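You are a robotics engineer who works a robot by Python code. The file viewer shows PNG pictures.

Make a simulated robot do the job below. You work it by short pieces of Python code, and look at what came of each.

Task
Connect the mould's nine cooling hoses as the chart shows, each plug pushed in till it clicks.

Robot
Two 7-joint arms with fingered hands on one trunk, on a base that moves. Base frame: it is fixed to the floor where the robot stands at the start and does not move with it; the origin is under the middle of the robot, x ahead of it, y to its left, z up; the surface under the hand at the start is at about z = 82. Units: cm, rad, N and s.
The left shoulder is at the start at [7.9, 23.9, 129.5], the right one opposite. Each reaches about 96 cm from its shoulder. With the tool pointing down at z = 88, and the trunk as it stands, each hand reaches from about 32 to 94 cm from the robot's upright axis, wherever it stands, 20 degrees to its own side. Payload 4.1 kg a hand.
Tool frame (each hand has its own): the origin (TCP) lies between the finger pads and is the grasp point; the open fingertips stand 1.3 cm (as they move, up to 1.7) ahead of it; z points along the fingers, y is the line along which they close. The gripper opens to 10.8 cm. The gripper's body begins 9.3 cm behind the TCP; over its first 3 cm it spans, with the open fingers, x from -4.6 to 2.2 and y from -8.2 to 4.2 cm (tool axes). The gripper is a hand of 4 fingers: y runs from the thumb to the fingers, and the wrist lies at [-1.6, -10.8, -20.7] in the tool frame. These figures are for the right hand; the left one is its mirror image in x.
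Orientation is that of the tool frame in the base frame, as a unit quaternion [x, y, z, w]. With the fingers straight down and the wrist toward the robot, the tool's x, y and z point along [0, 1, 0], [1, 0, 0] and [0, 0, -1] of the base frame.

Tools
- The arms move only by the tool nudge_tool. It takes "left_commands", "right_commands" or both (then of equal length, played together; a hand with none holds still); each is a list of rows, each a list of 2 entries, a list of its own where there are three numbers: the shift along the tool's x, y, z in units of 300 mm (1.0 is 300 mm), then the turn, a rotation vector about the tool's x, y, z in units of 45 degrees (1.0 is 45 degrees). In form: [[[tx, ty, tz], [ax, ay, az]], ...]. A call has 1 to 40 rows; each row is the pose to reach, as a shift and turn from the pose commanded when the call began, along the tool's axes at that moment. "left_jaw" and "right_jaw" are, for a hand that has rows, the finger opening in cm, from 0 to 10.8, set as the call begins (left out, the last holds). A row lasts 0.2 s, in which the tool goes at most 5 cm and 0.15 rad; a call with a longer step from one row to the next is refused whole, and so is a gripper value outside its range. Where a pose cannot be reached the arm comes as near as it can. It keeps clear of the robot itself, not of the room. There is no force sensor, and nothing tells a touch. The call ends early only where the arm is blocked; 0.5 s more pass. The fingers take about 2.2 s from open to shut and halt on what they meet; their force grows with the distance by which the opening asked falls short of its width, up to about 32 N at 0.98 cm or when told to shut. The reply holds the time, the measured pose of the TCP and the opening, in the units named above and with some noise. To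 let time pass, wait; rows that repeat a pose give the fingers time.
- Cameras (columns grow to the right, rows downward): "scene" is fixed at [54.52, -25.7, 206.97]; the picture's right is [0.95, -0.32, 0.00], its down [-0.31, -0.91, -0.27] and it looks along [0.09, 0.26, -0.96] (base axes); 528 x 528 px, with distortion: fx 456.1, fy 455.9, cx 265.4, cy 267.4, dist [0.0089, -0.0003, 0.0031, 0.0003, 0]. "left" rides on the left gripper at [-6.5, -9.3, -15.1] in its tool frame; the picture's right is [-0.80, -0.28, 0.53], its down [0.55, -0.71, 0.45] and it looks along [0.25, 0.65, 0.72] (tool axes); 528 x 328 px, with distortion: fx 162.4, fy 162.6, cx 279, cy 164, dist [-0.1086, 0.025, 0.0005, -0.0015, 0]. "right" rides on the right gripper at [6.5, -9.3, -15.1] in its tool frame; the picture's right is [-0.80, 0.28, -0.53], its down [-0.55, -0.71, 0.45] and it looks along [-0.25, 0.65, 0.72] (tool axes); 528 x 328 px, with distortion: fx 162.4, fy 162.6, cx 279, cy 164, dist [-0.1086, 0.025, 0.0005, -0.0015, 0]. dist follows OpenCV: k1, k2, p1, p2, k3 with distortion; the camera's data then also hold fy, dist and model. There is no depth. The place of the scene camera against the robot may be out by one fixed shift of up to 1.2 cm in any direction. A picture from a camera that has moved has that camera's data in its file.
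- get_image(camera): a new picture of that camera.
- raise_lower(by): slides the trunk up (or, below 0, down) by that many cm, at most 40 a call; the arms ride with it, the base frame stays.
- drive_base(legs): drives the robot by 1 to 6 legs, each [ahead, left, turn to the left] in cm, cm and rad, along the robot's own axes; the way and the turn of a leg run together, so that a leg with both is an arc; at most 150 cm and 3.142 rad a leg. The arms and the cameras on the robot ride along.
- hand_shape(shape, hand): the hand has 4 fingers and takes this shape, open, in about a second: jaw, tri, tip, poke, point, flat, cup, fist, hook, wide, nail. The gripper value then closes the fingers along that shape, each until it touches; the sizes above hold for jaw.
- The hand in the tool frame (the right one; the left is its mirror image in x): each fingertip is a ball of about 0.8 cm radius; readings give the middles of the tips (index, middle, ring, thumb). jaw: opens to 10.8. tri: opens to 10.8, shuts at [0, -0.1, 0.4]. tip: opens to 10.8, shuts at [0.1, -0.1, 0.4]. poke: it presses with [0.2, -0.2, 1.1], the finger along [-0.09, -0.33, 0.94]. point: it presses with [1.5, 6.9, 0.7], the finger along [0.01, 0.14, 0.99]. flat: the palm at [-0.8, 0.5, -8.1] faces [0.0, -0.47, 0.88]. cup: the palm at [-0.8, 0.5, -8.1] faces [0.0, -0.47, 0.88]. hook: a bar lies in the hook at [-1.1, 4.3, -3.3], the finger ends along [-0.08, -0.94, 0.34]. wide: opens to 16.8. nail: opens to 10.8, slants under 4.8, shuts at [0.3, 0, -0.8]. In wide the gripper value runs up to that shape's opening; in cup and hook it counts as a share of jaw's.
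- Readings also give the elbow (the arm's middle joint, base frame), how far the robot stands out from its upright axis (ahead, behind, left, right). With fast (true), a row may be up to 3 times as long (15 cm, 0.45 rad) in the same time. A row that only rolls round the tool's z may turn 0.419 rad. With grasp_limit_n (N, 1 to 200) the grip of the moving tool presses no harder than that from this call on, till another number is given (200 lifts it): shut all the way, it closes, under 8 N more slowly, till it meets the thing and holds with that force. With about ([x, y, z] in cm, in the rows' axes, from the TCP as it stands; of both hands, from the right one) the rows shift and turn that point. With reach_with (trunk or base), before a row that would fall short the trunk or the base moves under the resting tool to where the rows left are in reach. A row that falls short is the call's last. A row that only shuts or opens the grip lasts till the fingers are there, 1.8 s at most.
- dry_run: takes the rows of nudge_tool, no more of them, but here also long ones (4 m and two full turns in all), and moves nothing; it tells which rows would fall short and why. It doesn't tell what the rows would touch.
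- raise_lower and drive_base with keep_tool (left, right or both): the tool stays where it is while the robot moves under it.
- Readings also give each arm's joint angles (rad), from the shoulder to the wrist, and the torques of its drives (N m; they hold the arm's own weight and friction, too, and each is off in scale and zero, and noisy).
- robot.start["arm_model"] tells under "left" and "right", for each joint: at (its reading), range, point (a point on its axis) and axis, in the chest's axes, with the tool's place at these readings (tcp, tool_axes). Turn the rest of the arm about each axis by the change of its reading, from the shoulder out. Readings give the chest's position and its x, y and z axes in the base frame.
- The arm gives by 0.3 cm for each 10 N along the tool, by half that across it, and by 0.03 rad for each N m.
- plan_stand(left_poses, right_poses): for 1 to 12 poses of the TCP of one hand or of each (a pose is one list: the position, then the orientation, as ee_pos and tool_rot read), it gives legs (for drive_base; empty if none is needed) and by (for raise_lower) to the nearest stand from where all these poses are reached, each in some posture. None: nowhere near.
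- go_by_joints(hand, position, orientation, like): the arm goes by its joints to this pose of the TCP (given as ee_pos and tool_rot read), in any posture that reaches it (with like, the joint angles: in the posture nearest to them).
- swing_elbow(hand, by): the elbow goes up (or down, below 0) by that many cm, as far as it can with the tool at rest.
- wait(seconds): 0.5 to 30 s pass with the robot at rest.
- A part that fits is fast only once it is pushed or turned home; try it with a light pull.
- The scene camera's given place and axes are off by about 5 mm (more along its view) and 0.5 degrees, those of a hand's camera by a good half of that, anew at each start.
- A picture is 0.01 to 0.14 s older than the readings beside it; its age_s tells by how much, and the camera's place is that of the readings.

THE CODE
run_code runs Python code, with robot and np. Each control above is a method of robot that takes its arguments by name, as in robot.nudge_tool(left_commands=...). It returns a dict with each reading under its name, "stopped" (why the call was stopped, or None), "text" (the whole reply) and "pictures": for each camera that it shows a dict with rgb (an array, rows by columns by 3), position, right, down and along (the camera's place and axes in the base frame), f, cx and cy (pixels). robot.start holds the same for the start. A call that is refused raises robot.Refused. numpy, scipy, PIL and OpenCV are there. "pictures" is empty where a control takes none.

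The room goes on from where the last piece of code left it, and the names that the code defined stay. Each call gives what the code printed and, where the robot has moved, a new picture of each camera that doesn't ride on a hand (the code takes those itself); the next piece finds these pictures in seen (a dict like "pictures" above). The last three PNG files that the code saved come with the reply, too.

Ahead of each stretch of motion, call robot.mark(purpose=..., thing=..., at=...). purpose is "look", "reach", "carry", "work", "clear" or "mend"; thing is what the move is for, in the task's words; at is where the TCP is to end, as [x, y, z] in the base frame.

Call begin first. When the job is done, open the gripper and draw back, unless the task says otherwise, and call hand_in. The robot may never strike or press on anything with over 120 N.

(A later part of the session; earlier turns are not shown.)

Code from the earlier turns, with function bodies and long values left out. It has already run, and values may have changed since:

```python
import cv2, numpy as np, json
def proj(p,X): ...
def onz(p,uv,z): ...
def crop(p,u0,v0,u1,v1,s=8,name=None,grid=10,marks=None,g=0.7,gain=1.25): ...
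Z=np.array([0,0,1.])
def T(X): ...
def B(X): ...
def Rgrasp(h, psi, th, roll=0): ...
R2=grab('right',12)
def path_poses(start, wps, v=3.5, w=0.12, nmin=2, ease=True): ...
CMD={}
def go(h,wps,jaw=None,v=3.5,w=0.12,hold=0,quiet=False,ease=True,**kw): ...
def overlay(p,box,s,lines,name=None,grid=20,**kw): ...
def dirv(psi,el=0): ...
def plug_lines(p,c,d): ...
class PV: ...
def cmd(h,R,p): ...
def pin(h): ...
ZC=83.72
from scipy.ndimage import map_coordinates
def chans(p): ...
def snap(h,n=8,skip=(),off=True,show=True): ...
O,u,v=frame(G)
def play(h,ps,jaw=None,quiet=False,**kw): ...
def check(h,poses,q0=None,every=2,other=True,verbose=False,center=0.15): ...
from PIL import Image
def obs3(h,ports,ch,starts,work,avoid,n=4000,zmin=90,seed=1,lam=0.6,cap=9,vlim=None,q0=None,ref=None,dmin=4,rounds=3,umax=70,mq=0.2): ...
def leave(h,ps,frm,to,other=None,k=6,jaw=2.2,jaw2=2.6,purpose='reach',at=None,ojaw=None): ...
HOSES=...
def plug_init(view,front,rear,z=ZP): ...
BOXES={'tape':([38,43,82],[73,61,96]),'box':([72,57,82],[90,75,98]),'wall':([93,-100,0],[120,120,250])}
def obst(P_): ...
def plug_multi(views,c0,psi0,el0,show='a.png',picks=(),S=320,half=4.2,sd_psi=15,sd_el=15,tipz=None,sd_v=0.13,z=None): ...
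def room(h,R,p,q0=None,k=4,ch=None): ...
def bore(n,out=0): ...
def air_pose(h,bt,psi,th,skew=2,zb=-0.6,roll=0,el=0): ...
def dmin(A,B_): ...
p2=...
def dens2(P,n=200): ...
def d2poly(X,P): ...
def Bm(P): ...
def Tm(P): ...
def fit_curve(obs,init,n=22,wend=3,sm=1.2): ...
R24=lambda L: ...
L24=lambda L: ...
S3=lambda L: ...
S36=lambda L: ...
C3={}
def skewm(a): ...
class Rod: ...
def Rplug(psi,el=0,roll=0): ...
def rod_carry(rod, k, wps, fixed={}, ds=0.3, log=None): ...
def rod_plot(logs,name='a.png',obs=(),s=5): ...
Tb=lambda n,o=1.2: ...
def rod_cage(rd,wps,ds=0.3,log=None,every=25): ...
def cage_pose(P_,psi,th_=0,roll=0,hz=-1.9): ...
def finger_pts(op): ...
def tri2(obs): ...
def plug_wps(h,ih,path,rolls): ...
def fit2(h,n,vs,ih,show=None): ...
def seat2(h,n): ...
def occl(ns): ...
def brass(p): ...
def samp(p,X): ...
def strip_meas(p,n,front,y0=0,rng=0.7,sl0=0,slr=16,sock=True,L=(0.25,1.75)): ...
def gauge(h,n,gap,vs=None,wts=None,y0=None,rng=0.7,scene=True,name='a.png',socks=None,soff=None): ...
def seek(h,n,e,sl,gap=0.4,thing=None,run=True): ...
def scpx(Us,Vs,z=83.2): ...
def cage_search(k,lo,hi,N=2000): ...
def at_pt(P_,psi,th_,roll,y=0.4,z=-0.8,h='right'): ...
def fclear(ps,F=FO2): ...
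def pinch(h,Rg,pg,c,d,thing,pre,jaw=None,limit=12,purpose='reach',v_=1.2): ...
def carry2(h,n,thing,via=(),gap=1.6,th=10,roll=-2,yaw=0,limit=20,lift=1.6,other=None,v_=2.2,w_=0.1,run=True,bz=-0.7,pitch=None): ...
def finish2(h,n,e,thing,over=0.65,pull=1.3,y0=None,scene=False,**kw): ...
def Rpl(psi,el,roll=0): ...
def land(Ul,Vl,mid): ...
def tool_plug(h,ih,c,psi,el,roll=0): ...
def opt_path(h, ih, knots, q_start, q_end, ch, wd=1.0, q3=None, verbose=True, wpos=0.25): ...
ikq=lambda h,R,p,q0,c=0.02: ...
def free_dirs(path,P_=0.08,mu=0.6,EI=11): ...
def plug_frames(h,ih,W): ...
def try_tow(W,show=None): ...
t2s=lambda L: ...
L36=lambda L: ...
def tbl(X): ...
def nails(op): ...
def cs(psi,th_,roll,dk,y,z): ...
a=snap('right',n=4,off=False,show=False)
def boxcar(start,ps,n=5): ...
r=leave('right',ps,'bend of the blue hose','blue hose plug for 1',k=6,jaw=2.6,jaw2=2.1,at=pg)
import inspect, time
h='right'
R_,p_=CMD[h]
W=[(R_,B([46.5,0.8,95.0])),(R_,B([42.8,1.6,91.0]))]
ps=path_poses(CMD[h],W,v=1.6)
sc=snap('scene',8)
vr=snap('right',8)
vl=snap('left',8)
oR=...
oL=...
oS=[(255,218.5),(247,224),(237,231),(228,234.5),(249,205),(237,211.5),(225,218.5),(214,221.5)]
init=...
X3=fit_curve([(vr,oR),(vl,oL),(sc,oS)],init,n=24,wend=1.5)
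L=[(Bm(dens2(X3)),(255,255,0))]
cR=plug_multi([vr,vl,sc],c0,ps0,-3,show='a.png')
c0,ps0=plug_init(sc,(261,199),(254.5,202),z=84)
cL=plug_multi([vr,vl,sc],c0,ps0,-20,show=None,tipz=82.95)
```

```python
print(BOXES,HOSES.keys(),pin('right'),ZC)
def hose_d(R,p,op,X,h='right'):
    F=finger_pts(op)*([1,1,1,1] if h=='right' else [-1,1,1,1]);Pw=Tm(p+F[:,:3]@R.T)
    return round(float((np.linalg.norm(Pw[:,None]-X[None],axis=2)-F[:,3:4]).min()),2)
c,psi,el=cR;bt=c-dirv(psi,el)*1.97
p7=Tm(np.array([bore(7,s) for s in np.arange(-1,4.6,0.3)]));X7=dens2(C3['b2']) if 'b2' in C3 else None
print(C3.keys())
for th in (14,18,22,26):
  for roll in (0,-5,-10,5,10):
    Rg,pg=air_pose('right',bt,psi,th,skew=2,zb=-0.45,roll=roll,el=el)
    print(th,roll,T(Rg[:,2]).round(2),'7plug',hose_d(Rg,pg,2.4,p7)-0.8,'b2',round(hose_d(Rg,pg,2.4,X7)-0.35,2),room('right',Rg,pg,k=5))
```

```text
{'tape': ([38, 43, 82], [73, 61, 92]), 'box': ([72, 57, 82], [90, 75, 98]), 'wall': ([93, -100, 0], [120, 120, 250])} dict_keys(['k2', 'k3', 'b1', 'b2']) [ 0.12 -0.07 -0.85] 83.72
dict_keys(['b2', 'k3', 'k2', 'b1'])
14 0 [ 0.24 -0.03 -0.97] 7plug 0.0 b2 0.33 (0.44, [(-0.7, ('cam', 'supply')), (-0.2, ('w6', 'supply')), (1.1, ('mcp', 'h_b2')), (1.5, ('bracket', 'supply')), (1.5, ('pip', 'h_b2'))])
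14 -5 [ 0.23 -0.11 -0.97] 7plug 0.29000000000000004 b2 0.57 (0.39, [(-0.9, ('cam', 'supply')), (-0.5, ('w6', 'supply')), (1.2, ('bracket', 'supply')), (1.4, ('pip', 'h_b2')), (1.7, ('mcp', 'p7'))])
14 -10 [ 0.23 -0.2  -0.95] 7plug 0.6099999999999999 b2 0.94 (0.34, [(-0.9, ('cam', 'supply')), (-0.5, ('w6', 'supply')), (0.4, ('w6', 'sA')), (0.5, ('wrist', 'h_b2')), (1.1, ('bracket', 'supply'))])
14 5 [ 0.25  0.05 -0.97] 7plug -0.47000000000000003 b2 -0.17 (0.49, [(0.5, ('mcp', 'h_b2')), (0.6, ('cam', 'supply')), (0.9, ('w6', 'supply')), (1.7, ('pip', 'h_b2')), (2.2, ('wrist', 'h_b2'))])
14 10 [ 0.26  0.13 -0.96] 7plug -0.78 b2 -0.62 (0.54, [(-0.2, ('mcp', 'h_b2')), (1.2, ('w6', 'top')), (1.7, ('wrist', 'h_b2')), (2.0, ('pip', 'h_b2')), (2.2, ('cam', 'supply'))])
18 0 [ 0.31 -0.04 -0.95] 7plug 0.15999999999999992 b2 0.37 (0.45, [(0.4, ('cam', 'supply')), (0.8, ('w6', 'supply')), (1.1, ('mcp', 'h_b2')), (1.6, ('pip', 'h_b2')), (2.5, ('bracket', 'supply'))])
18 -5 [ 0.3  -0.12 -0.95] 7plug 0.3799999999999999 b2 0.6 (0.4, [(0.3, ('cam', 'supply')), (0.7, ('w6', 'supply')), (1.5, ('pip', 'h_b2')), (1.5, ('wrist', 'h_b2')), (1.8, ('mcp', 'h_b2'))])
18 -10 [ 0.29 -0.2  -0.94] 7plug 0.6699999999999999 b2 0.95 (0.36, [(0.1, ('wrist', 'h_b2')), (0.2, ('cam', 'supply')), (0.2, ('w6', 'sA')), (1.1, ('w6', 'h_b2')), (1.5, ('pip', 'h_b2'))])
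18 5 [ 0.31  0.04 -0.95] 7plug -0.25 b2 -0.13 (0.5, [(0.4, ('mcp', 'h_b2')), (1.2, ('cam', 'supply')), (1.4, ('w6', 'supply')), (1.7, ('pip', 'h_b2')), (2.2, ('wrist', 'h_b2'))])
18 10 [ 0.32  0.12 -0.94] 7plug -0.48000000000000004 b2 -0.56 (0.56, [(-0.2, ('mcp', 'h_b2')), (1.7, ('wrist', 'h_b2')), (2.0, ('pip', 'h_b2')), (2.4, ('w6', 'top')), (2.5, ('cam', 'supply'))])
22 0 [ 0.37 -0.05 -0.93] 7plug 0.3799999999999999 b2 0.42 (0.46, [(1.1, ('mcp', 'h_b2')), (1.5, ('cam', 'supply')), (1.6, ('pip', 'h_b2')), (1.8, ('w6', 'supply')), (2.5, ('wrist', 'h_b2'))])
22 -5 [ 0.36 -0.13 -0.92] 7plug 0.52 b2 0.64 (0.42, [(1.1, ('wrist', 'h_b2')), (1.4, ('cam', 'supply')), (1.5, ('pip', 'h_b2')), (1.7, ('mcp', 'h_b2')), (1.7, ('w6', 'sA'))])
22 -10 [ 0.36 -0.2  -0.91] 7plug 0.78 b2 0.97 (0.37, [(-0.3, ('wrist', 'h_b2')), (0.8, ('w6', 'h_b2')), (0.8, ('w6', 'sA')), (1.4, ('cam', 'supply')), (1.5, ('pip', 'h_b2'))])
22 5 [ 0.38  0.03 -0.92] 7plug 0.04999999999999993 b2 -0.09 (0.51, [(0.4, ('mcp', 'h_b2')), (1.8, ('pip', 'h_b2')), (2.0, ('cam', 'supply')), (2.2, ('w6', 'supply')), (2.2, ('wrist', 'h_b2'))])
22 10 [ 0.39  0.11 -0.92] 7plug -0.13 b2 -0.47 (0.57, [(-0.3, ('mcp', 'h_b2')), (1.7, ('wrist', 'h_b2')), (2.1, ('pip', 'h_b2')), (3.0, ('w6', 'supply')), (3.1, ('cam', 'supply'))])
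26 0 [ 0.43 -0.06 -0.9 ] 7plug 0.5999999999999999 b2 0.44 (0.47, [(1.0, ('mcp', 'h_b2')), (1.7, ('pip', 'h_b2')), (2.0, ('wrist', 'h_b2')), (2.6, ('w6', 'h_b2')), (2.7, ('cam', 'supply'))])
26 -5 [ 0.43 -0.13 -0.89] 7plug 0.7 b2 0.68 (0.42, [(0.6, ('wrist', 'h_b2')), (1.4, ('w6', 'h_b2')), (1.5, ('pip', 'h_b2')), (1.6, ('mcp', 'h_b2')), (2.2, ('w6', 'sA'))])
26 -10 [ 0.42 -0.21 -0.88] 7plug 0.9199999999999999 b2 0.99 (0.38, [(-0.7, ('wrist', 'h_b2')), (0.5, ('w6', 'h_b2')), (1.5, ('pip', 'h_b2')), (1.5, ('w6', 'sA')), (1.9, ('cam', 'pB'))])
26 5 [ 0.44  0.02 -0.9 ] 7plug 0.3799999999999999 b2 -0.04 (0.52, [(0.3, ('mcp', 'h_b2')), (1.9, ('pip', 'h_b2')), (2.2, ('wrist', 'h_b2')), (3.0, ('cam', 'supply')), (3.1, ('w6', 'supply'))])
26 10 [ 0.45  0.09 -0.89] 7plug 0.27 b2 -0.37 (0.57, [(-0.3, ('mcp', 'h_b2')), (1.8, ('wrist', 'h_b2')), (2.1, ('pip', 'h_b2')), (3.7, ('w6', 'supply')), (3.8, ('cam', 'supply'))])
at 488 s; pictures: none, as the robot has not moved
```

```python
def ridge_pts(p,pts,ch='s',half=3.0):
    # centre of a coloured hose across the polyline's direction
    im=chans(p)[ch];P=dens2(np.array(pts,float),max(8,int(np.linalg.norm(np.diff(pts,axis=0),axis=1).sum()/2.5)));Tg=np.gradient(P,axis=0);Tg/=np.linalg.norm(Tg,axis=1)[:,None];N=Tg[:,::-1]*[1,-1];s=np.arange(-half,half+.01,.25);o=[]
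    for a,n in zip(P,N):
        w=a+s[:,None]*n;f=map_coordinates(im,[w[:,1],w[:,0]],order=3,prefilter=False);f=np.maximum(f-(f.max()+f.min())/2,0);o.append(a+n*(f@s/f.sum()))
    return np.array(o)
sS=ridge_pts(sc,[(248,205.5),(237,211.5),(225,218.5),(216,221.3)])
# cut the scene rays with the left camera's line of the left leg
Ll=np.array([(408,229),(397,232.8),(385,237),(372,242.3),(360,247),(353,249.3)])
out=[]
for uv in sS[::2]:
    zs=np.arange(83,92,0.05);Xs=np.array([onz(sc,uv,z) for z in zs]);dd=d2poly(proj(vl,Xs),Ll);i=np.argmin(np.abs(dd));out.append(T(Xs[i]))
LL=np.array(out);print(LL.round(2))
X1=dens2(C3['b1']);X7=dens2(C3['b2'])
for Uq,Vq,zq in [(67.5,0.6,85.8),(62.3,2.4,86.2),(62.3,1.9,86.2)]:
  for th in (6,12):
    for roll in (0,6):
        Rg,pg=air_pose('right',B([Uq,Vq,zq]),-2 if Uq>65 else 6,th,zb=-0.7,roll=roll)
        print(Uq,Vq,th,roll,'b1',round(hose_d(Rg,pg,2.4,X1)-0.35,2),'b2',round(hose_d(Rg,pg,2.4,X7)-0.35,2),room('right',Rg,pg,k=4))
```

```text
[[71.92  1.08 85.  ]
 [70.18  1.33 85.6 ]
 [68.41  0.92 85.8 ]
 [66.69  0.67 86.2 ]
 [65.    0.54 86.7 ]
 [63.39  0.77 87.35]
 [61.79  0.93 87.95]]
67.5 0.6 6 0 b1 2.78 b2 3.42 (0.37, [(0.2, ('cam', 'sA')), (1.5, ('w6', 'supply')), (2.4, ('bracket', 'sA')), (2.4, ('wrist', 'h_b2'))])
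67.5 0.6 6 6 b1 3.1 b2 3.27 (0.43, [(1.4, ('cam', 'sA')), (1.7, ('w6', 'supply')), (3.4, ('bracket', 'sA')), (3.6, ('wrist', 'h_b2'))])
67.5 0.6 12 0 b1 2.53 b2 3.23 (0.39, [(1.8, ('cam', 'sA')), (2.0, ('wrist', 'h_b2')), (2.9, ('thenar', 'h_b1')), (3.1, ('thenar', 'h_b2'))])
67.5 0.6 12 6 b1 2.88 b2 3.14 (0.46, [(2.8, ('cam', 'sA')), (3.2, ('wrist', 'h_b2')), (3.4, ('w6', 'supply')), (3.5, ('thenar', 'h_b1'))])
62.3 2.4 6 0 b1 -0.71 b2 0.14 (0.39, [(-1.3, ('thumbIP', 'h_b1')), (0.1, ('thenar', 'h_b2')), (1.3, ('wrist', 'h_b2')), (2.5, ('ring', 'h_b1'))])
62.3 2.4 6 6 b1 -0.65 b2 0.86 (0.45, [(-1.1, ('thumbIP', 'h_b1')), (0.9, ('thenar', 'h_b2')), (2.2, ('wrist', 'h_b2')), (2.4, ('ring', 'h_b1'))])
62.3 2.4 12 0 b1 -0.56 b2 -0.01 (0.41, [(-1.2, ('thumbIP', 'h_b1')), (-0.1, ('thenar', 'h_b2')), (1.1, ('wrist', 'h_b2')), (2.2, ('ring', 'h_b1'))])
62.3 2.4 12 6 b1 -0.54 b2 0.68 (0.47, [(-1.1, ('thumbIP', 'h_b1')), (0.7, ('thenar', 'h_b2')), (1.9, ('wrist', 'h_b2')), (2.2, ('ring', 'h_b1'))])
62.3 1.9 6 0 b1 -1.03 b2 0.61 (0.39, [(-1.1, ('thumbIP', 'h_b1')), (0.5, ('thenar', 'h_b2')), (1.7, ('wrist', 'h_b2')), (2.8, ('ring', 'h_b1'))])
62.3 1.9 6 6 b1 -0.85 b2 1.33 (0.45, [(-0.9, ('thumbIP', 'h_b1')), (1.3, ('thenar', 'h_b2')), (2.6, ('wrist', 'h_b2')), (2.8, ('ring', 'h_b1'))])
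62.3 1.9 12 0 b1 -0.89 b2 0.45 (0.41, [(-1.2, ('thumbIP', 'h_b1')), (0.4, ('thenar', 'h_b2')), (1.5, ('wrist', 'h_b2')), (2.6, ('ring', 'h_b1'))])
62.3 1.9 12 6 b1 -0.83 b2 1.15 (0.47, [(-0.9, ('thumbIP', 'h_b1')), (1.2, ('thenar', 'h_b2')), (2.3, ('wrist', 'h_b2')), (2.5, ('ring', 'h_b1'))])
at 488 s; pictures: none, as the robot has not moved
```

```python
print(X1[::12].round(1).tolist())
for Uq,Vq,zq,ps_ in [(69.5,1.0,85.6,0),(64.8,2.4,86.8,6),(64.8,2.4,87.4,6)]:
  for th in (12,16):
    for roll in (3,8):
        Rg,pg=air_pose('right',B([Uq,Vq,zq]),ps_,th,zb=-0.7,roll=roll)
        print(Uq,Vq,zq,th,roll,'b1',round(hose_d(Rg,pg,2.4,X1)-0.35,2),'b2',round(hose_d(Rg,pg,2.4,X7)-0.35,2),room('right',Rg,pg,k=4))
Rg,pg=air_pose('right',B([69.5,1.0,85.6]),0,14,zb=-0.7,roll=6)
R_,p_=CMD[h]
W=[(R_,B([42.9,1.4,96.0])),cmd(h,Rgrasp(h,-1,10,6),B([50,0.8,98.3])),cmd(h,Rg,B([62,0.2,95.5])),cmd(h,Rg,pg-Rg[:,2]*3.8)]
ps=path_poses(CMD[h],W,v=3.2);check(h,ps);print([hose_d(a,b,2.4,dens2(X3)) for a,b in ps])
```

```text
[[72.3, -19.8, 89.5], [68.2, -19.2, 90.0], [64.5, -17.2, 90.0], [61.8, -14.0, 89.6], [60.6, -10.4, 87.8], [58.2, -7.5, 86.2], [56.6, -5.4, 83.5], [54.2, -6.1, 85.5], [50.6, -4.5, 84.6], [47.8, -4.0, 86.2], [51.7, -3.4, 87.5], [54.7, -1.7, 86.2], [57.2, 1.3, 85.2], [60.1, 3.8, 86.5], [62.9, 6.5, 88.2], [66.1, 9.3, 87.9], [70.0, 10.8, 87.8]]
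69.5 1.0 85.6 12 3 b1 3.57 b2 3.6 (0.44, [(0.5, ('cam', 'sA')), (1.9, ('w6', 'supply')), (2.5, ('bracket', 'sA')), (2.5, ('wrist', 'h_b2'))])
69.5 1.0 85.6 12 8 b1 3.88 b2 3.9 (0.5, [(1.6, ('cam', 'sA')), (2.1, ('w6', 'supply')), (3.4, ('bracket', 'sA')), (3.4, ('wrist', 'h_b2'))])
69.5 1.0 85.6 16 3 b1 3.42 b2 3.53 (0.46, [(1.5, ('cam', 'sA')), (2.2, ('wrist', 'h_b2')), (3.1, ('w6', 'supply')), (3.5, ('bracket', 'sA'))])
69.5 1.0 85.6 16 8 b1 3.72 b2 3.82 (0.51, [(2.5, ('cam', 'sA')), (3.2, ('w6', 'supply')), (3.2, ('wrist', 'h_b2')), (3.9, ('thenar', 'h_b1'))])
64.8 2.4 86.8 12 3 b1 -0.36 b2 1.1 (0.44, [(0.2, ('thumbIP', 'h_b1')), (1.0, ('thenar', 'h_b2')), (2.1, ('wrist', 'h_b2')), (4.0, ('ring', 'h_b1'))])
64.8 2.4 86.8 12 8 b1 -0.26 b2 1.7 (0.5, [(0.4, ('thumbIP', 'h_b1')), (1.7, ('thenar', 'h_b2')), (2.8, ('wrist', 'h_b2')), (3.7, ('wrist', 'h_b1'))])
64.8 2.4 86.8 16 3 b1 -0.39 b2 1.01 (0.46, [(0.2, ('thumbIP', 'h_b1')), (0.9, ('thenar', 'h_b2')), (1.9, ('wrist', 'h_b2')), (3.8, ('ring', 'h_b1'))])
64.8 2.4 86.8 16 8 b1 -0.3 b2 1.6 (0.51, [(0.4, ('thumbIP', 'h_b1')), (1.6, ('thenar', 'h_b2')), (2.6, ('wrist', 'h_b2')), (3.4, ('wrist', 'h_b1'))])
64.8 2.4 87.4 12 3 b1 -0.28 b2 1.18 (0.44, [(0.5, ('thumbIP', 'h_b1')), (1.2, ('thenar', 'h_b2')), (2.4, ('wrist', 'h_b2')), (4.1, ('ring', 'h_b2'))])
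64.8 2.4 87.4 12 8 b1 -0.02 b2 1.75 (0.49, [(0.7, ('thumbIP', 'h_b1')), (1.9, ('thenar', 'h_b2')), (3.1, ('wrist', 'h_b2')), (4.1, ('ring', 'h_b2'))])
64.8 2.4 87.4 16 3 b1 -0.33 b2 1.1 (0.45, [(0.4, ('thumbIP', 'h_b1')), (1.1, ('thenar', 'h_b2')), (2.2, ('wrist', 'h_b2')), (4.0, ('ring', 'h_b1'))])
64.8 2.4 87.4 16 8 b1 -0.07 b2 1.66 (0.5, [(0.7, ('thumbIP', 'h_b1')), (1.8, ('thenar', 'h_b2')), (2.9, ('wrist', 'h_b2')), (4.0, ('ring', 'h_b1'))])
rows 13 margin 0.35 ik err 0.0 q end [1.73, 0.42, -1.91, 1.22, -1.58, 1.48, -0.32]
   [(3.2, ('cam', 'supply'), 12), (4.0, ('ring', 'h_b2'), 12), (4.2, ('thenar', 'h_b2'), 12), (4.4, ('mid', 'h_b2'), 12), (4.7, ('pip', 'h_b2'), 12), (4.8, ('thumbIP', 'h_b2'), 10), (4.9, ('thumbIP', 'h_b1'), 12)]
[4.19, 4.49, 4.74, 4.17, 4.92, 5.47, 6.43, 8.17, 8.63, 7.77, 5.93, 4.22, 3.42]
at 488 s; pictures: none, as the robot has not moved
```

```python
robot.mark(purpose='mend',thing='blue hose A-1: draw its plugs back and apart',at=pg.round(1).tolist())
play(h,ps,jaw=2.4)
vr=snap('right',8); vl=snap('left',8,off=False,show=False)
L=[(Bm(LL),(255,255,0))]+plug_lines(vr,cL[0],dirv(cL[1],cL[2]))+plug_lines(vr,cR[0],dirv(cR[1],cR[2]))
overlay(vr,(190,120,330,240),8,L,name='b.png',gain=2.2)
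crop(vl,330,200,450,300,s=8,name='c.png',gain=1.6)
```

```text
right t 491.0 T [68.73  0.49 88.7 ] err [ 0.03 -0.18 -0.12] [ 0.12 -0.15 -0.13] [-2.  2. -3.] w 2.1 tips [0.21, 1.89, -0.68] [-0.03, -2.01, -0.79] 
  q [1.66, 0.45, -1.76, 1.25, -1.7, 1.58, -0.32] tau [23.49, 7.34, 6.79, -2.65, 0.05, 0.33, -0.11] chest z 118.64
  right edges 19 23 mad 0.16 corr [-0.16 -0.03 -0.11] [-0.7 -0.1  0.1] bias [ 0.49 -0.4 ]
  off [ 0.19 -0.08 -0.07] [-1.5  1.9 -3. ]
at 491 s; pictures: scene, b.png, c.png
```

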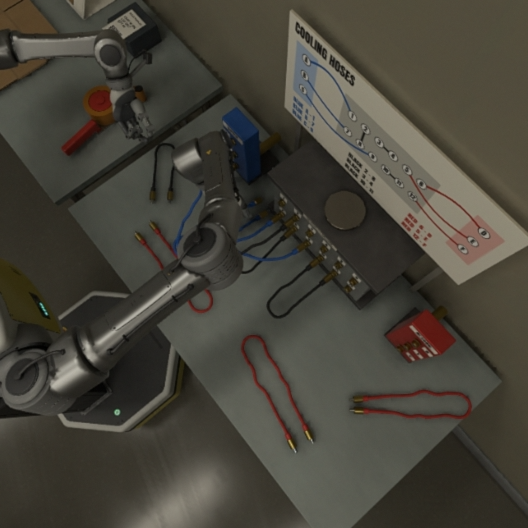

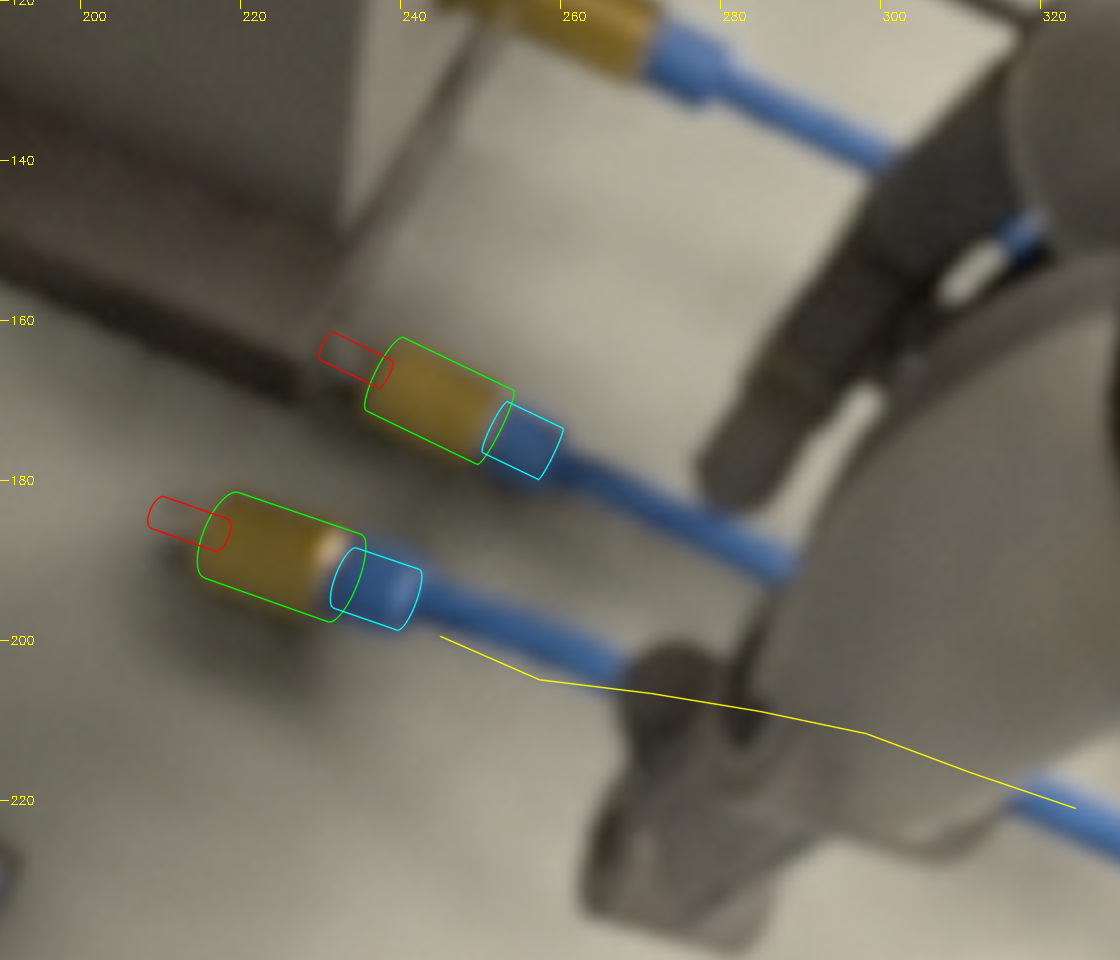

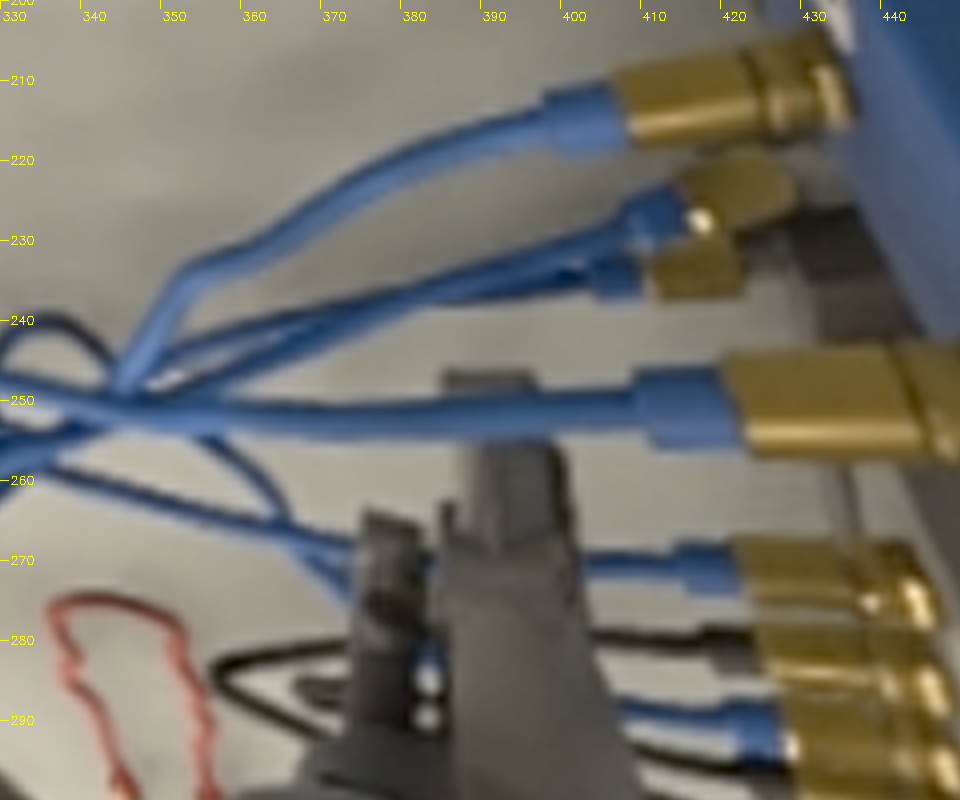

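```python
Lr=np.array([(243.5,193.7),(255,198.5),(267,203.5),(280,208.5)]);out=[]
for uv in sS[:7]:
    zs=np.arange(83,92,0.02);Xs=np.array([onz(sc,uv,z) for z in zs]);dd=d2poly(proj(vr,Xs),Lr);i=np.argmin(np.abs(dd));out.append(T(Xs[i]))
out=np.array(out);print(out.round(2))
Pq=np.array([69.6,np.interp(69.6,out[::-1,0],out[::-1,1]),np.interp(69.6,out[::-1,0],out[::-1,2])]);print(Pq)
assert abs(Pq[1]-0.7)<0.6 and abs(Pq[2]-85.3)<0.5
Rg,pg=air_pose('right',B(Pq),0,14,zb=-0.8,roll=6)
go(h,[cmd(h,Rg,pg-Rg[:,2]*1.6),cmd(h,Rg,pg)],v=1.2,quiet=True)
r=play(h,[CMD[h]],jaw=0,grasp_limit_n=8,quiet=True);print('shut',r['right_gripper_width'],r['right_fingertips'][0],r['right_fingertips'][3])
a=snap('right',6,off=False,show=False)
R2,p2=air_pose('right',B([65.0,2.5,86.3]),5,14,zb=-0.8,roll=6)
go(h,[cmd(h,R2,p2)],v=1.2)
vr=snap('right',8); vl=snap('left',8,off=False,show=False)
Image.fromarray(np.hstack([crop(a,190,120,330,240,s=5,gain=2.2),crop(vr,190,120,330,240,s=5,gain=2.2)])).save('b.png')
crop(vl,290,200,450,300,s=7,name='c.png',gain=1.6)
```

```text
[[71.71  0.76 85.88]
 [70.86  0.79 85.98]
 [69.98  1.   86.5 ]
 [69.14  0.96 86.4 ]
 [68.35  0.82 86.06]
 [67.55  0.8  86.02]
 [66.8   0.87 85.64]]
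[69.6         0.98331563 86.45467431]
Traceback (most recent call last):
  File "code306", line 6, in <module>
    assert abs(Pq[1]-0.7)<0.6 and abs(Pq[2]-85.3)<0.5
           ^^^^^^^^^^^^^^^^^^^^^^^^^^^^^^^^^^^^^^^^^^
AssertionError
at 491 s; pictures: none, as the robot has not moved
```

```python
Ls=[(np.array([B([69.6,0.5,84.9]),B([72.3,0.37,84.15])]),(255,255,0)),(np.array([B([69.6,1.0,86.45]),B([71.7,0.76,85.9])]),(255,0,255))]+plug_lines(sc,cL[0],dirv(cL[1],cL[2]))
Image.fromarray(np.hstack([overlay(sc,(228,188,272,228),12,Ls[:2]+plug_lines(sc,cL[0],dirv(cL[1],cL[2]))+[(sS,(0,255,0))],gain=1.7),overlay(vl,(385,210,435,250),12,Ls[:2]+plug_lines(vl,cL[0],dirv(cL[1],cL[2])),gain=1.7)])).save('a.png')
overlay(vr,(200,160,290,230),10,Ls[:2],name='b.png',gain=2.2)
```

```text
at 491 s; pictures: a.png, b.png
```

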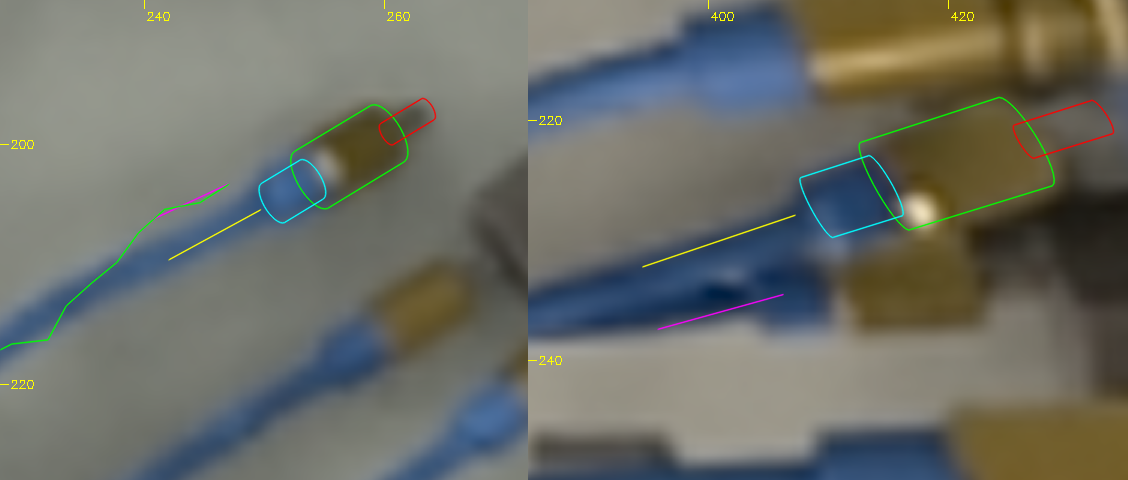

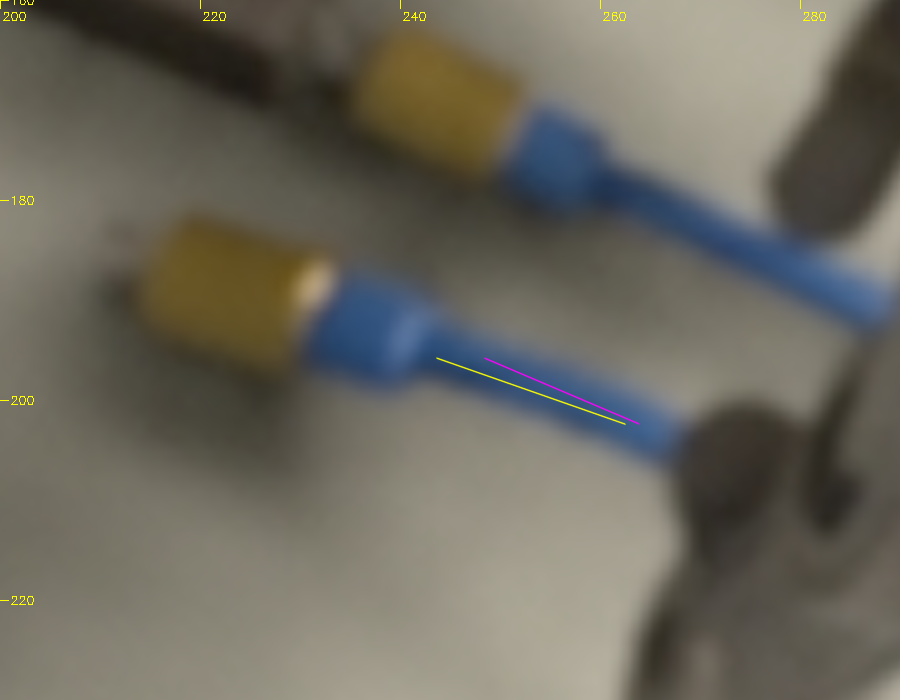

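```python
Pq=np.array([69.6,0.5,85.1])
Rg,pg=air_pose('right',B(Pq),0,14,zb=-0.8,roll=6)
go(h,[cmd(h,Rg,pg-Rg[:,2]*1.8),cmd(h,Rg,pg)],v=1.2,quiet=True)
r=play(h,[CMD[h]],jaw=0,grasp_limit_n=8,quiet=True);print('shut',r['right_gripper_width'],r['right_fingertips'][0],r['right_fingertips'][3])
a=snap('right',6,off=False,show=False)
R2,p2=air_pose('right',B([65.0,2.5,86.0]),5,14,zb=-0.8,roll=6)
go(h,[cmd(h,R2,p2)],v=1.2)
vr=snap('right',8); vl=snap('left',8,off=False,show=False)
Image.fromarray(np.hstack([crop(a,190,120,330,240,s=5,gain=2.2),crop(vr,190,120,330,240,s=5,gain=2.2)])).save('b.png')
crop(vl,290,200,450,300,s=7,name='c.png',gain=1.6)
```

```text
shut 0.0 [0.32, 0.89, -0.64] [0.2, -0.98, -0.83]
right t 496.0 T [64.93  2.61 85.14] err [ 0.01  0.01 -0.14] [ 0.08  0.02 -0.1 ] [-8.  1. -2.] w 0.0 tips [0.32, 0.89, -0.64] [0.2, -0.98, -0.83] 
  q [1.63, 0.41, -1.78, 1.36, -1.76, 1.54, -0.23] tau [21.93, 5.75, 7.65, -2.48, 0.19, 0.48, -0.15] chest z 118.64
  right edges 23 13 mad 0.1 corr [-0.06 -0.13 -0.07] [-1.  -2.2 -0.5] bias [ 0.44 -0.09]
  off [ 0.15  0.01 -0.05] [-6.5  0.3 -0.3]
at 496 s; pictures: scene, b.png, c.png
```

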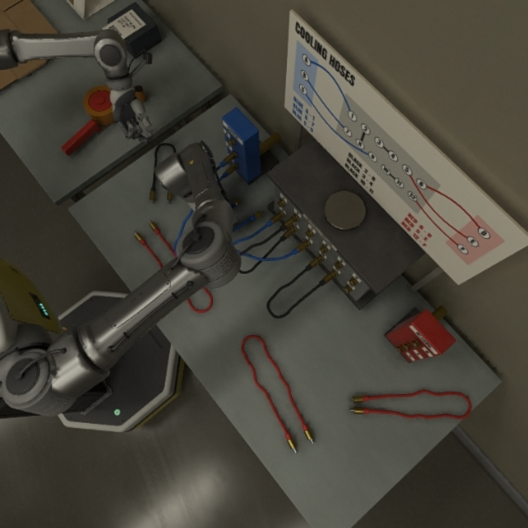

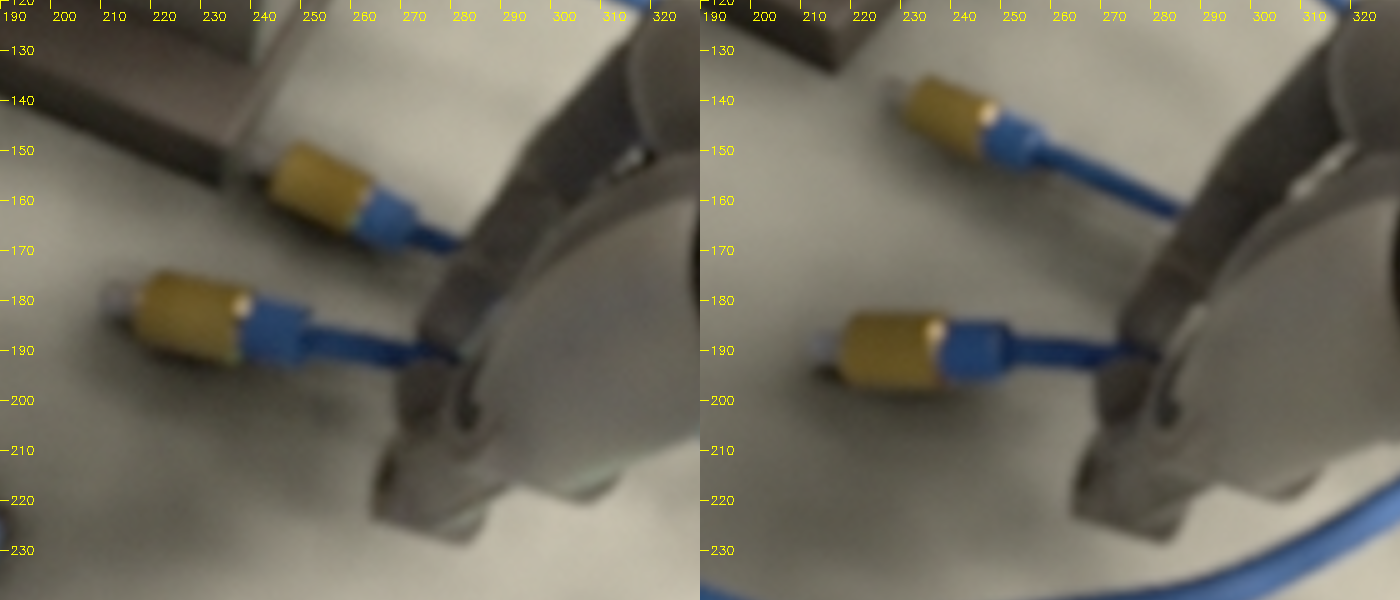

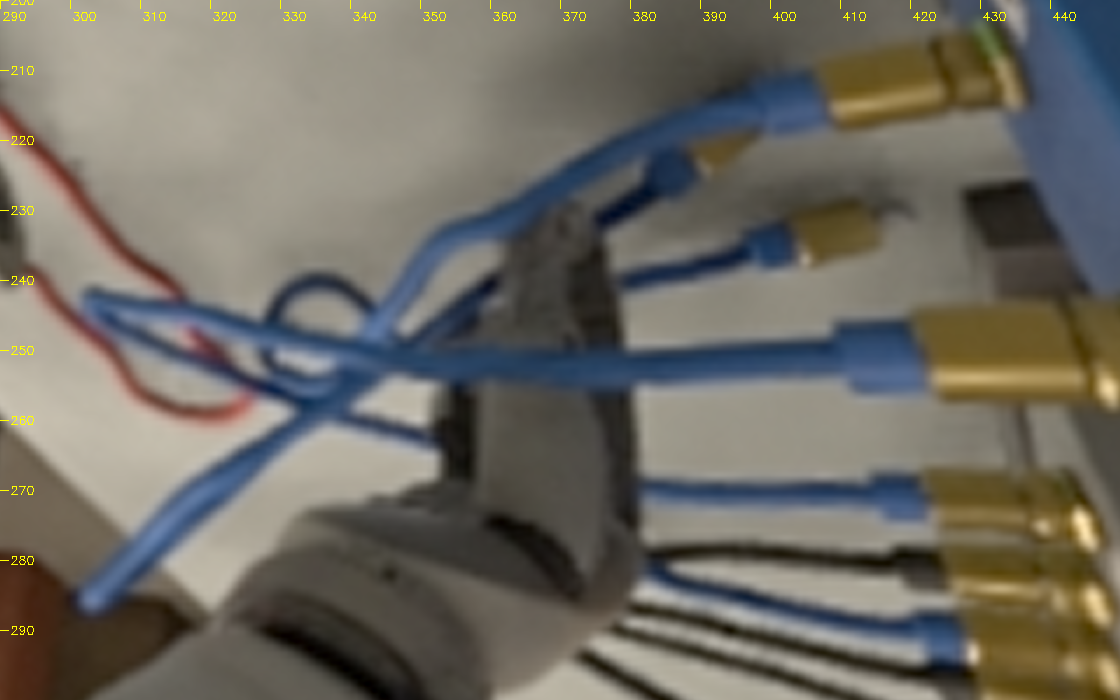

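```python
sc=snap('scene',8)
c0=tri2([(vr,(240.5,142)),(vl,(409.5,233))]);print(c0)
cR=plug_multi([vr,vl,sc],B(c0[0]),-3,-12,show='a.png',tipz=82.92)
c,psi,el=cR;bt=c-dirv(psi,el)*1.97
for th in (12,15,18):
  for roll in (0,-4):
    Rg,pg=air_pose('right',bt,psi,th,skew=2,zb=-0.72,roll=roll,el=el)
    print(th,roll,'7plug',round(hose_d(Rg,pg,2.4,p7)-0.8,2),'b2',round(hose_d(Rg,pg,2.4,X7)-0.35,2),room('right',Rg,pg,k=5),T(pg).round(2))
```

```text
(array([72.6, -3.2, 83.3]), [[0.1, 0.1], [0.1, 0.0]])
plug [ 7.229e+01 -2.970e+00  8.338e+01 -2.670e+00 -1.107e+01  8.000e-02] [20, 22, 19] boot [70.38 -2.88 83.76] tip z 82.9 offs [ 0.02  0.02 -0.06 -0.01 -0.02  0.02]
12 0 7plug 0.93 b2 0.88 (0.43, [(0.5, ('cam', 'supply')), (0.7, ('w6', 'supply')), (1.7, ('mcp', 'h_b2')), (1.9, ('pip', 'h_b2')), (2.5, ('bracket', 'supply'))]) [70.38 -2.95 83.03]
12 -4 7plug 1.07 b2 1.1 (0.4, [(0.5, ('cam', 'supply')), (0.7, ('w6', 'supply')), (1.8, ('pip', 'h_b2')), (2.2, ('mcp', 'h_b2')), (2.3, ('wrist', 'h_b2'))]) [70.38 -3.   83.04]
15 0 7plug 1.06 b2 0.89 (0.45, [(1.3, ('cam', 'supply')), (1.5, ('w6', 'supply')), (1.7, ('mcp', 'h_b2')), (1.9, ('pip', 'h_b2')), (3.0, ('wrist', 'h_b2'))]) [70.42 -2.96 83.04]
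15 -4 7plug 1.19 b2 1.1 (0.41, [(1.4, ('cam', 'supply')), (1.6, ('w6', 'supply')), (1.8, ('pip', 'h_b2')), (2.0, ('wrist', 'h_b2')), (2.2, ('mcp', 'h_b2'))]) [70.42 -3.01 83.04]
18 0 7plug 1.21 b2 0.91 (0.46, [(1.6, ('mcp', 'h_b2')), (1.9, ('pip', 'h_b2')), (2.2, ('cam', 'supply')), (2.4, ('w6', 'supply')), (2.8, ('wrist', 'h_b2'))]) [70.46 -2.96 83.04]
18 -4 7plug 1.32 b2 1.11 (0.42, [(1.8, ('wrist', 'h_b2')), (1.9, ('pip', 'h_b2')), (2.1, ('cam', 'sA')), (2.1, ('mcp', 'h_b2')), (2.5, ('w6', 'supply'))]) [70.46 -3.01 83.05]
at 496 s; pictures: a.png
```

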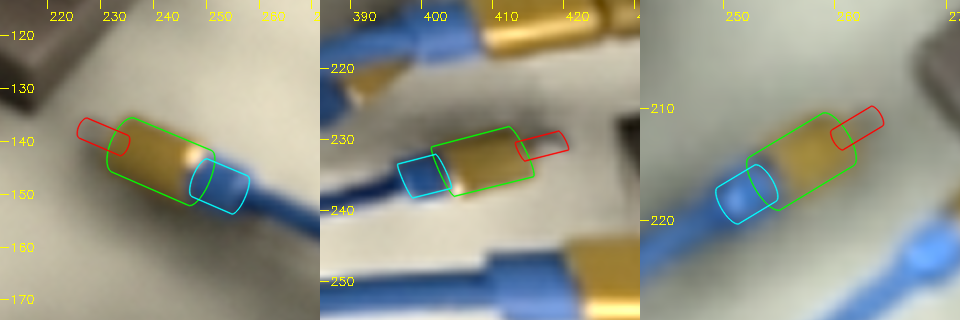

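```python
Rg,pg=air_pose('right',bt,psi,13.5,skew=2,zb=-0.72,roll=0,el=el)
R_,p_=CMD[h]
ps=[(R_,p_)]*3+path_poses((R_,p_),[(R_,p_+Z*2.6+u*0.3),cmd(h,Rg,B([68.3,-0.8,88.0])),cmd(h,Rg,pg-Rg[:,2]*3.4)],v=2.0);check(h,ps)
leave(h,ps,'blue hose A-1','blue hose A-1, plug for port 1',k=6,jaw=2.4,jaw2=2.4,at=pg)
vr=snap('right',8); vl=snap('left',8,off=False,show=False)
cR=plug_multi([vr,vl],cR[0],cR[1],cR[2],show='a.png',tipz=82.92,S=400)
crop(vr,170,120,330,260,s=6,name='b.png',gain=2.2)
crop(vl,290,200,450,300,s=7,name='c.png',gain=1.6)
```

```text
rows 11 margin 0.41 ik err 0.0 q end [1.66, 0.4, -1.9, 1.15, -1.66, 1.56, -0.34]
   [(0.1, ('thumbIP', 'h_b1'), 2), (1.0, ('pip', 'h_b2'), 10), (1.1, ('thenar', 'h_b2'), 0), (1.2, ('ring', 'h_b2'), 10), (1.3, ('mid', 'h_b2'), 10), (1.5, ('thenar', 'h_b1'), 0), (1.8, ('cam', 'supply'), 10)]
right t 500.0 T [69.5  -2.92 86.26] err [-0.03 -0.03 -0.1 ] [ 0.1  -0.02 -0.16] [-3.  0.  3.] w 2.32 tips [0.19, 2.0, -0.75] [-0.05, -2.15, -0.79] 
  q [1.63, 0.42, -1.82, 1.18, -1.73, 1.61, -0.33] tau [22.79, 6.79, 6.53, -2.78, 0.08, 0.52, -0.19] chest z 118.64
  right edges 20 16 mad 0.14 corr [-0.15 -0.05 -0.04] [-1.3 -0.1 -0.1] bias [ 0.48 -0.28]
  off [ 0.12  0.02 -0.11] [-1.5  0.5  2.3]
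plug [ 72.28  -2.91  83.5   -5.2  -13.32   0.15] [22, 21] boot [70.39 -2.74 83.95] tip z 82.92 offs [-0.02 -0.01  0.02  0.02]
at 500 s; pictures: scene, a.png, b.png, c.png
```

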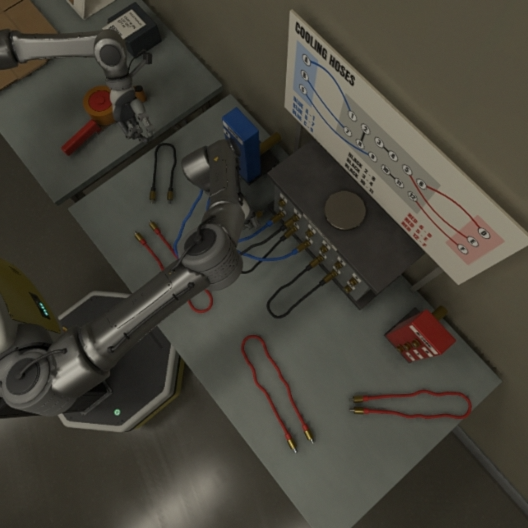

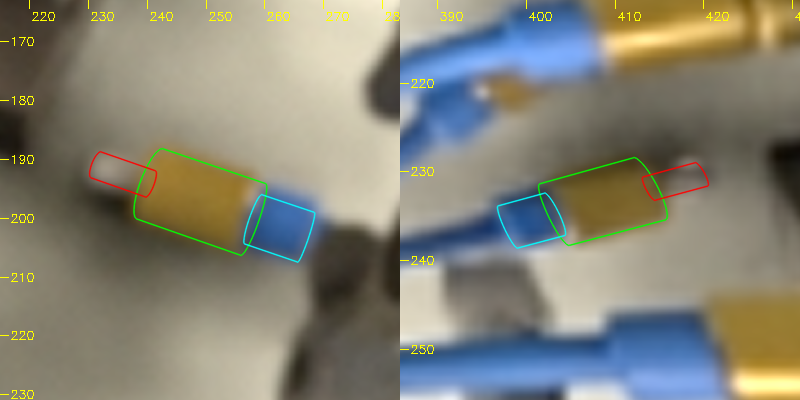

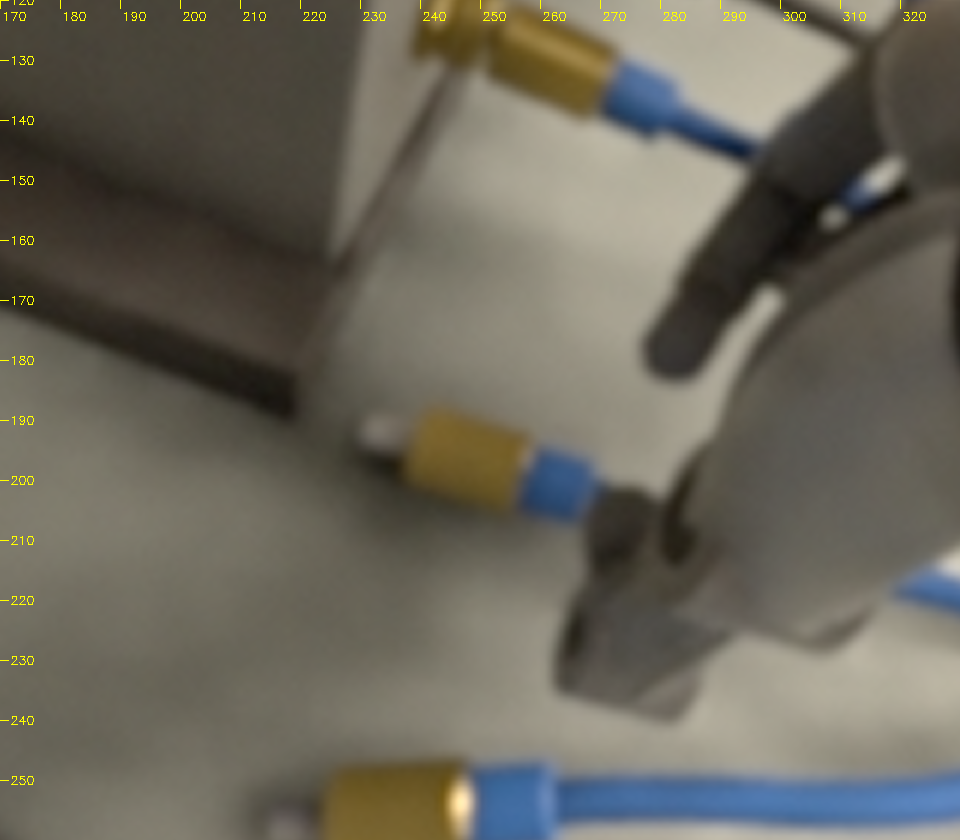

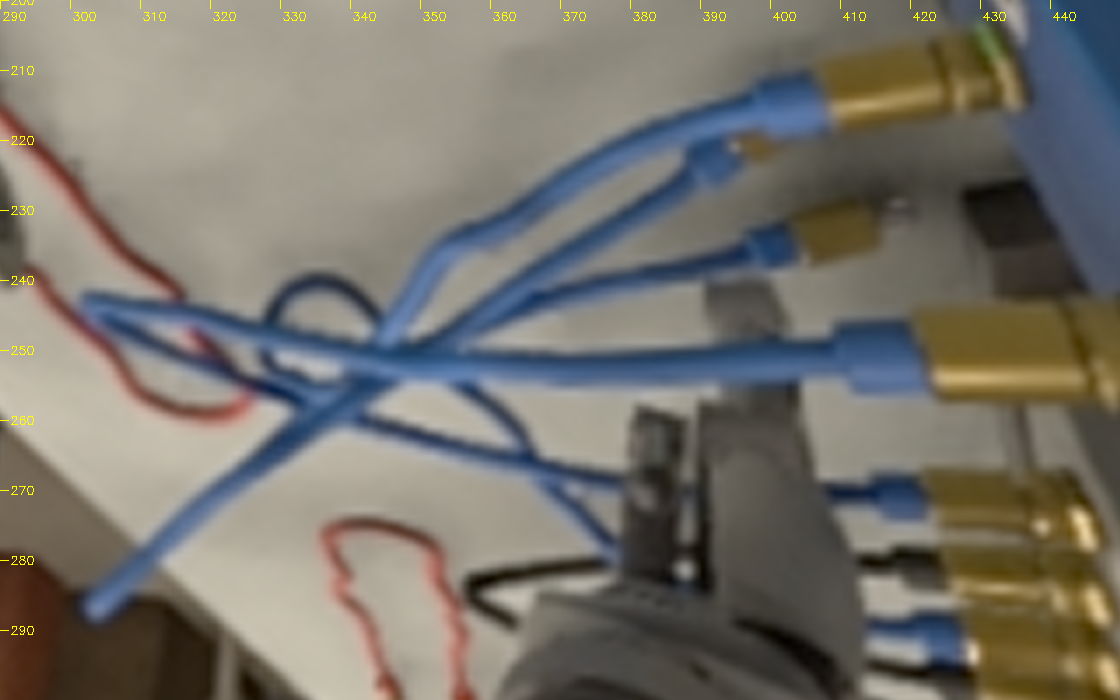

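```python
c=B([72.28,-2.94,83.45]);psi,el=-4.3,-12.5;d=dirv(psi,el);bt=c-d*1.99
Rg,pg=air_pose('right',bt,psi,13,skew=2,zb=-0.75,roll=0,el=el);print(T(bt),room(h,Rg,pg))
b=pinch(h,Rg,pg,c,d,'blue hose A-1, plug for port 1',pg-Rg[:,2]*1.8)
```

```text
[70.34263975 -2.79432915 83.88071483] (0.42, [(0.5, ('cam', 'supply')), (0.7, ('w6', 'supply')), (1.8, ('mcp', 'h_b2')), (1.9, ('pip', 'h_b2'))])
down F [0.2 0.3 0.5] [0.19, 2.0, -0.75] [-0.05, -2.15, -0.79]
true-aim [-0.01 -0.03  0.03]
shut w 0.69 [0.29, 1.1, -0.81] [0.19, -1.11, -0.93] F [0.3 0.1 0.6]
at 503 s; pictures: scene, a.png
```

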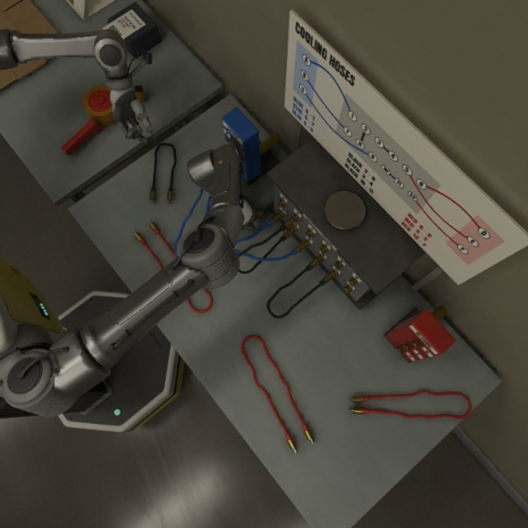

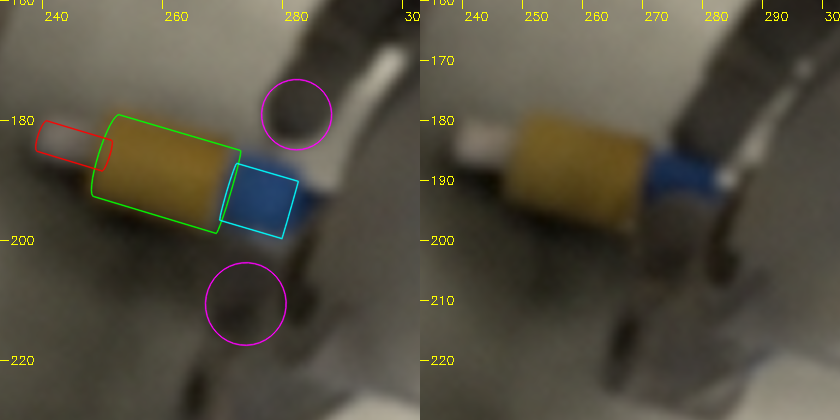

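```python
vr=snap('right',10,off=False,show=False); vl=snap('left',10,off=False,show=False)
cH=plug_multi([vr,vl],c,2,-12,show='a.png',S=450)
Rt,t=vr['tool'];dH=dirv(cH[1],cH[2]);print('boot in hand',(Rt.T@(cH[0]-dH*1.95-t)).round(2),'dir',(Rt.T@dH).round(2))
g=robot.get_image(camera='right');print({k:g[k] for k in g if 'grip' in k or 'finger' in k})
crop(vl,370,210,430,260,s=14,name='c.png',gain=1.9)
```

```text
plug [ 72.25  -2.81  83.65  -2.05 -14.71   0.24] [22, 22] boot [70.37 -2.75 84.15] tip z 83.02 offs [-0.07 -0.02  0.07  0.04]
boot in hand [ 0.21 -0.21 -0.97] dir [ 0.88 -0.07  0.47]
{}
at 503 s; pictures: a.png, c.png
```

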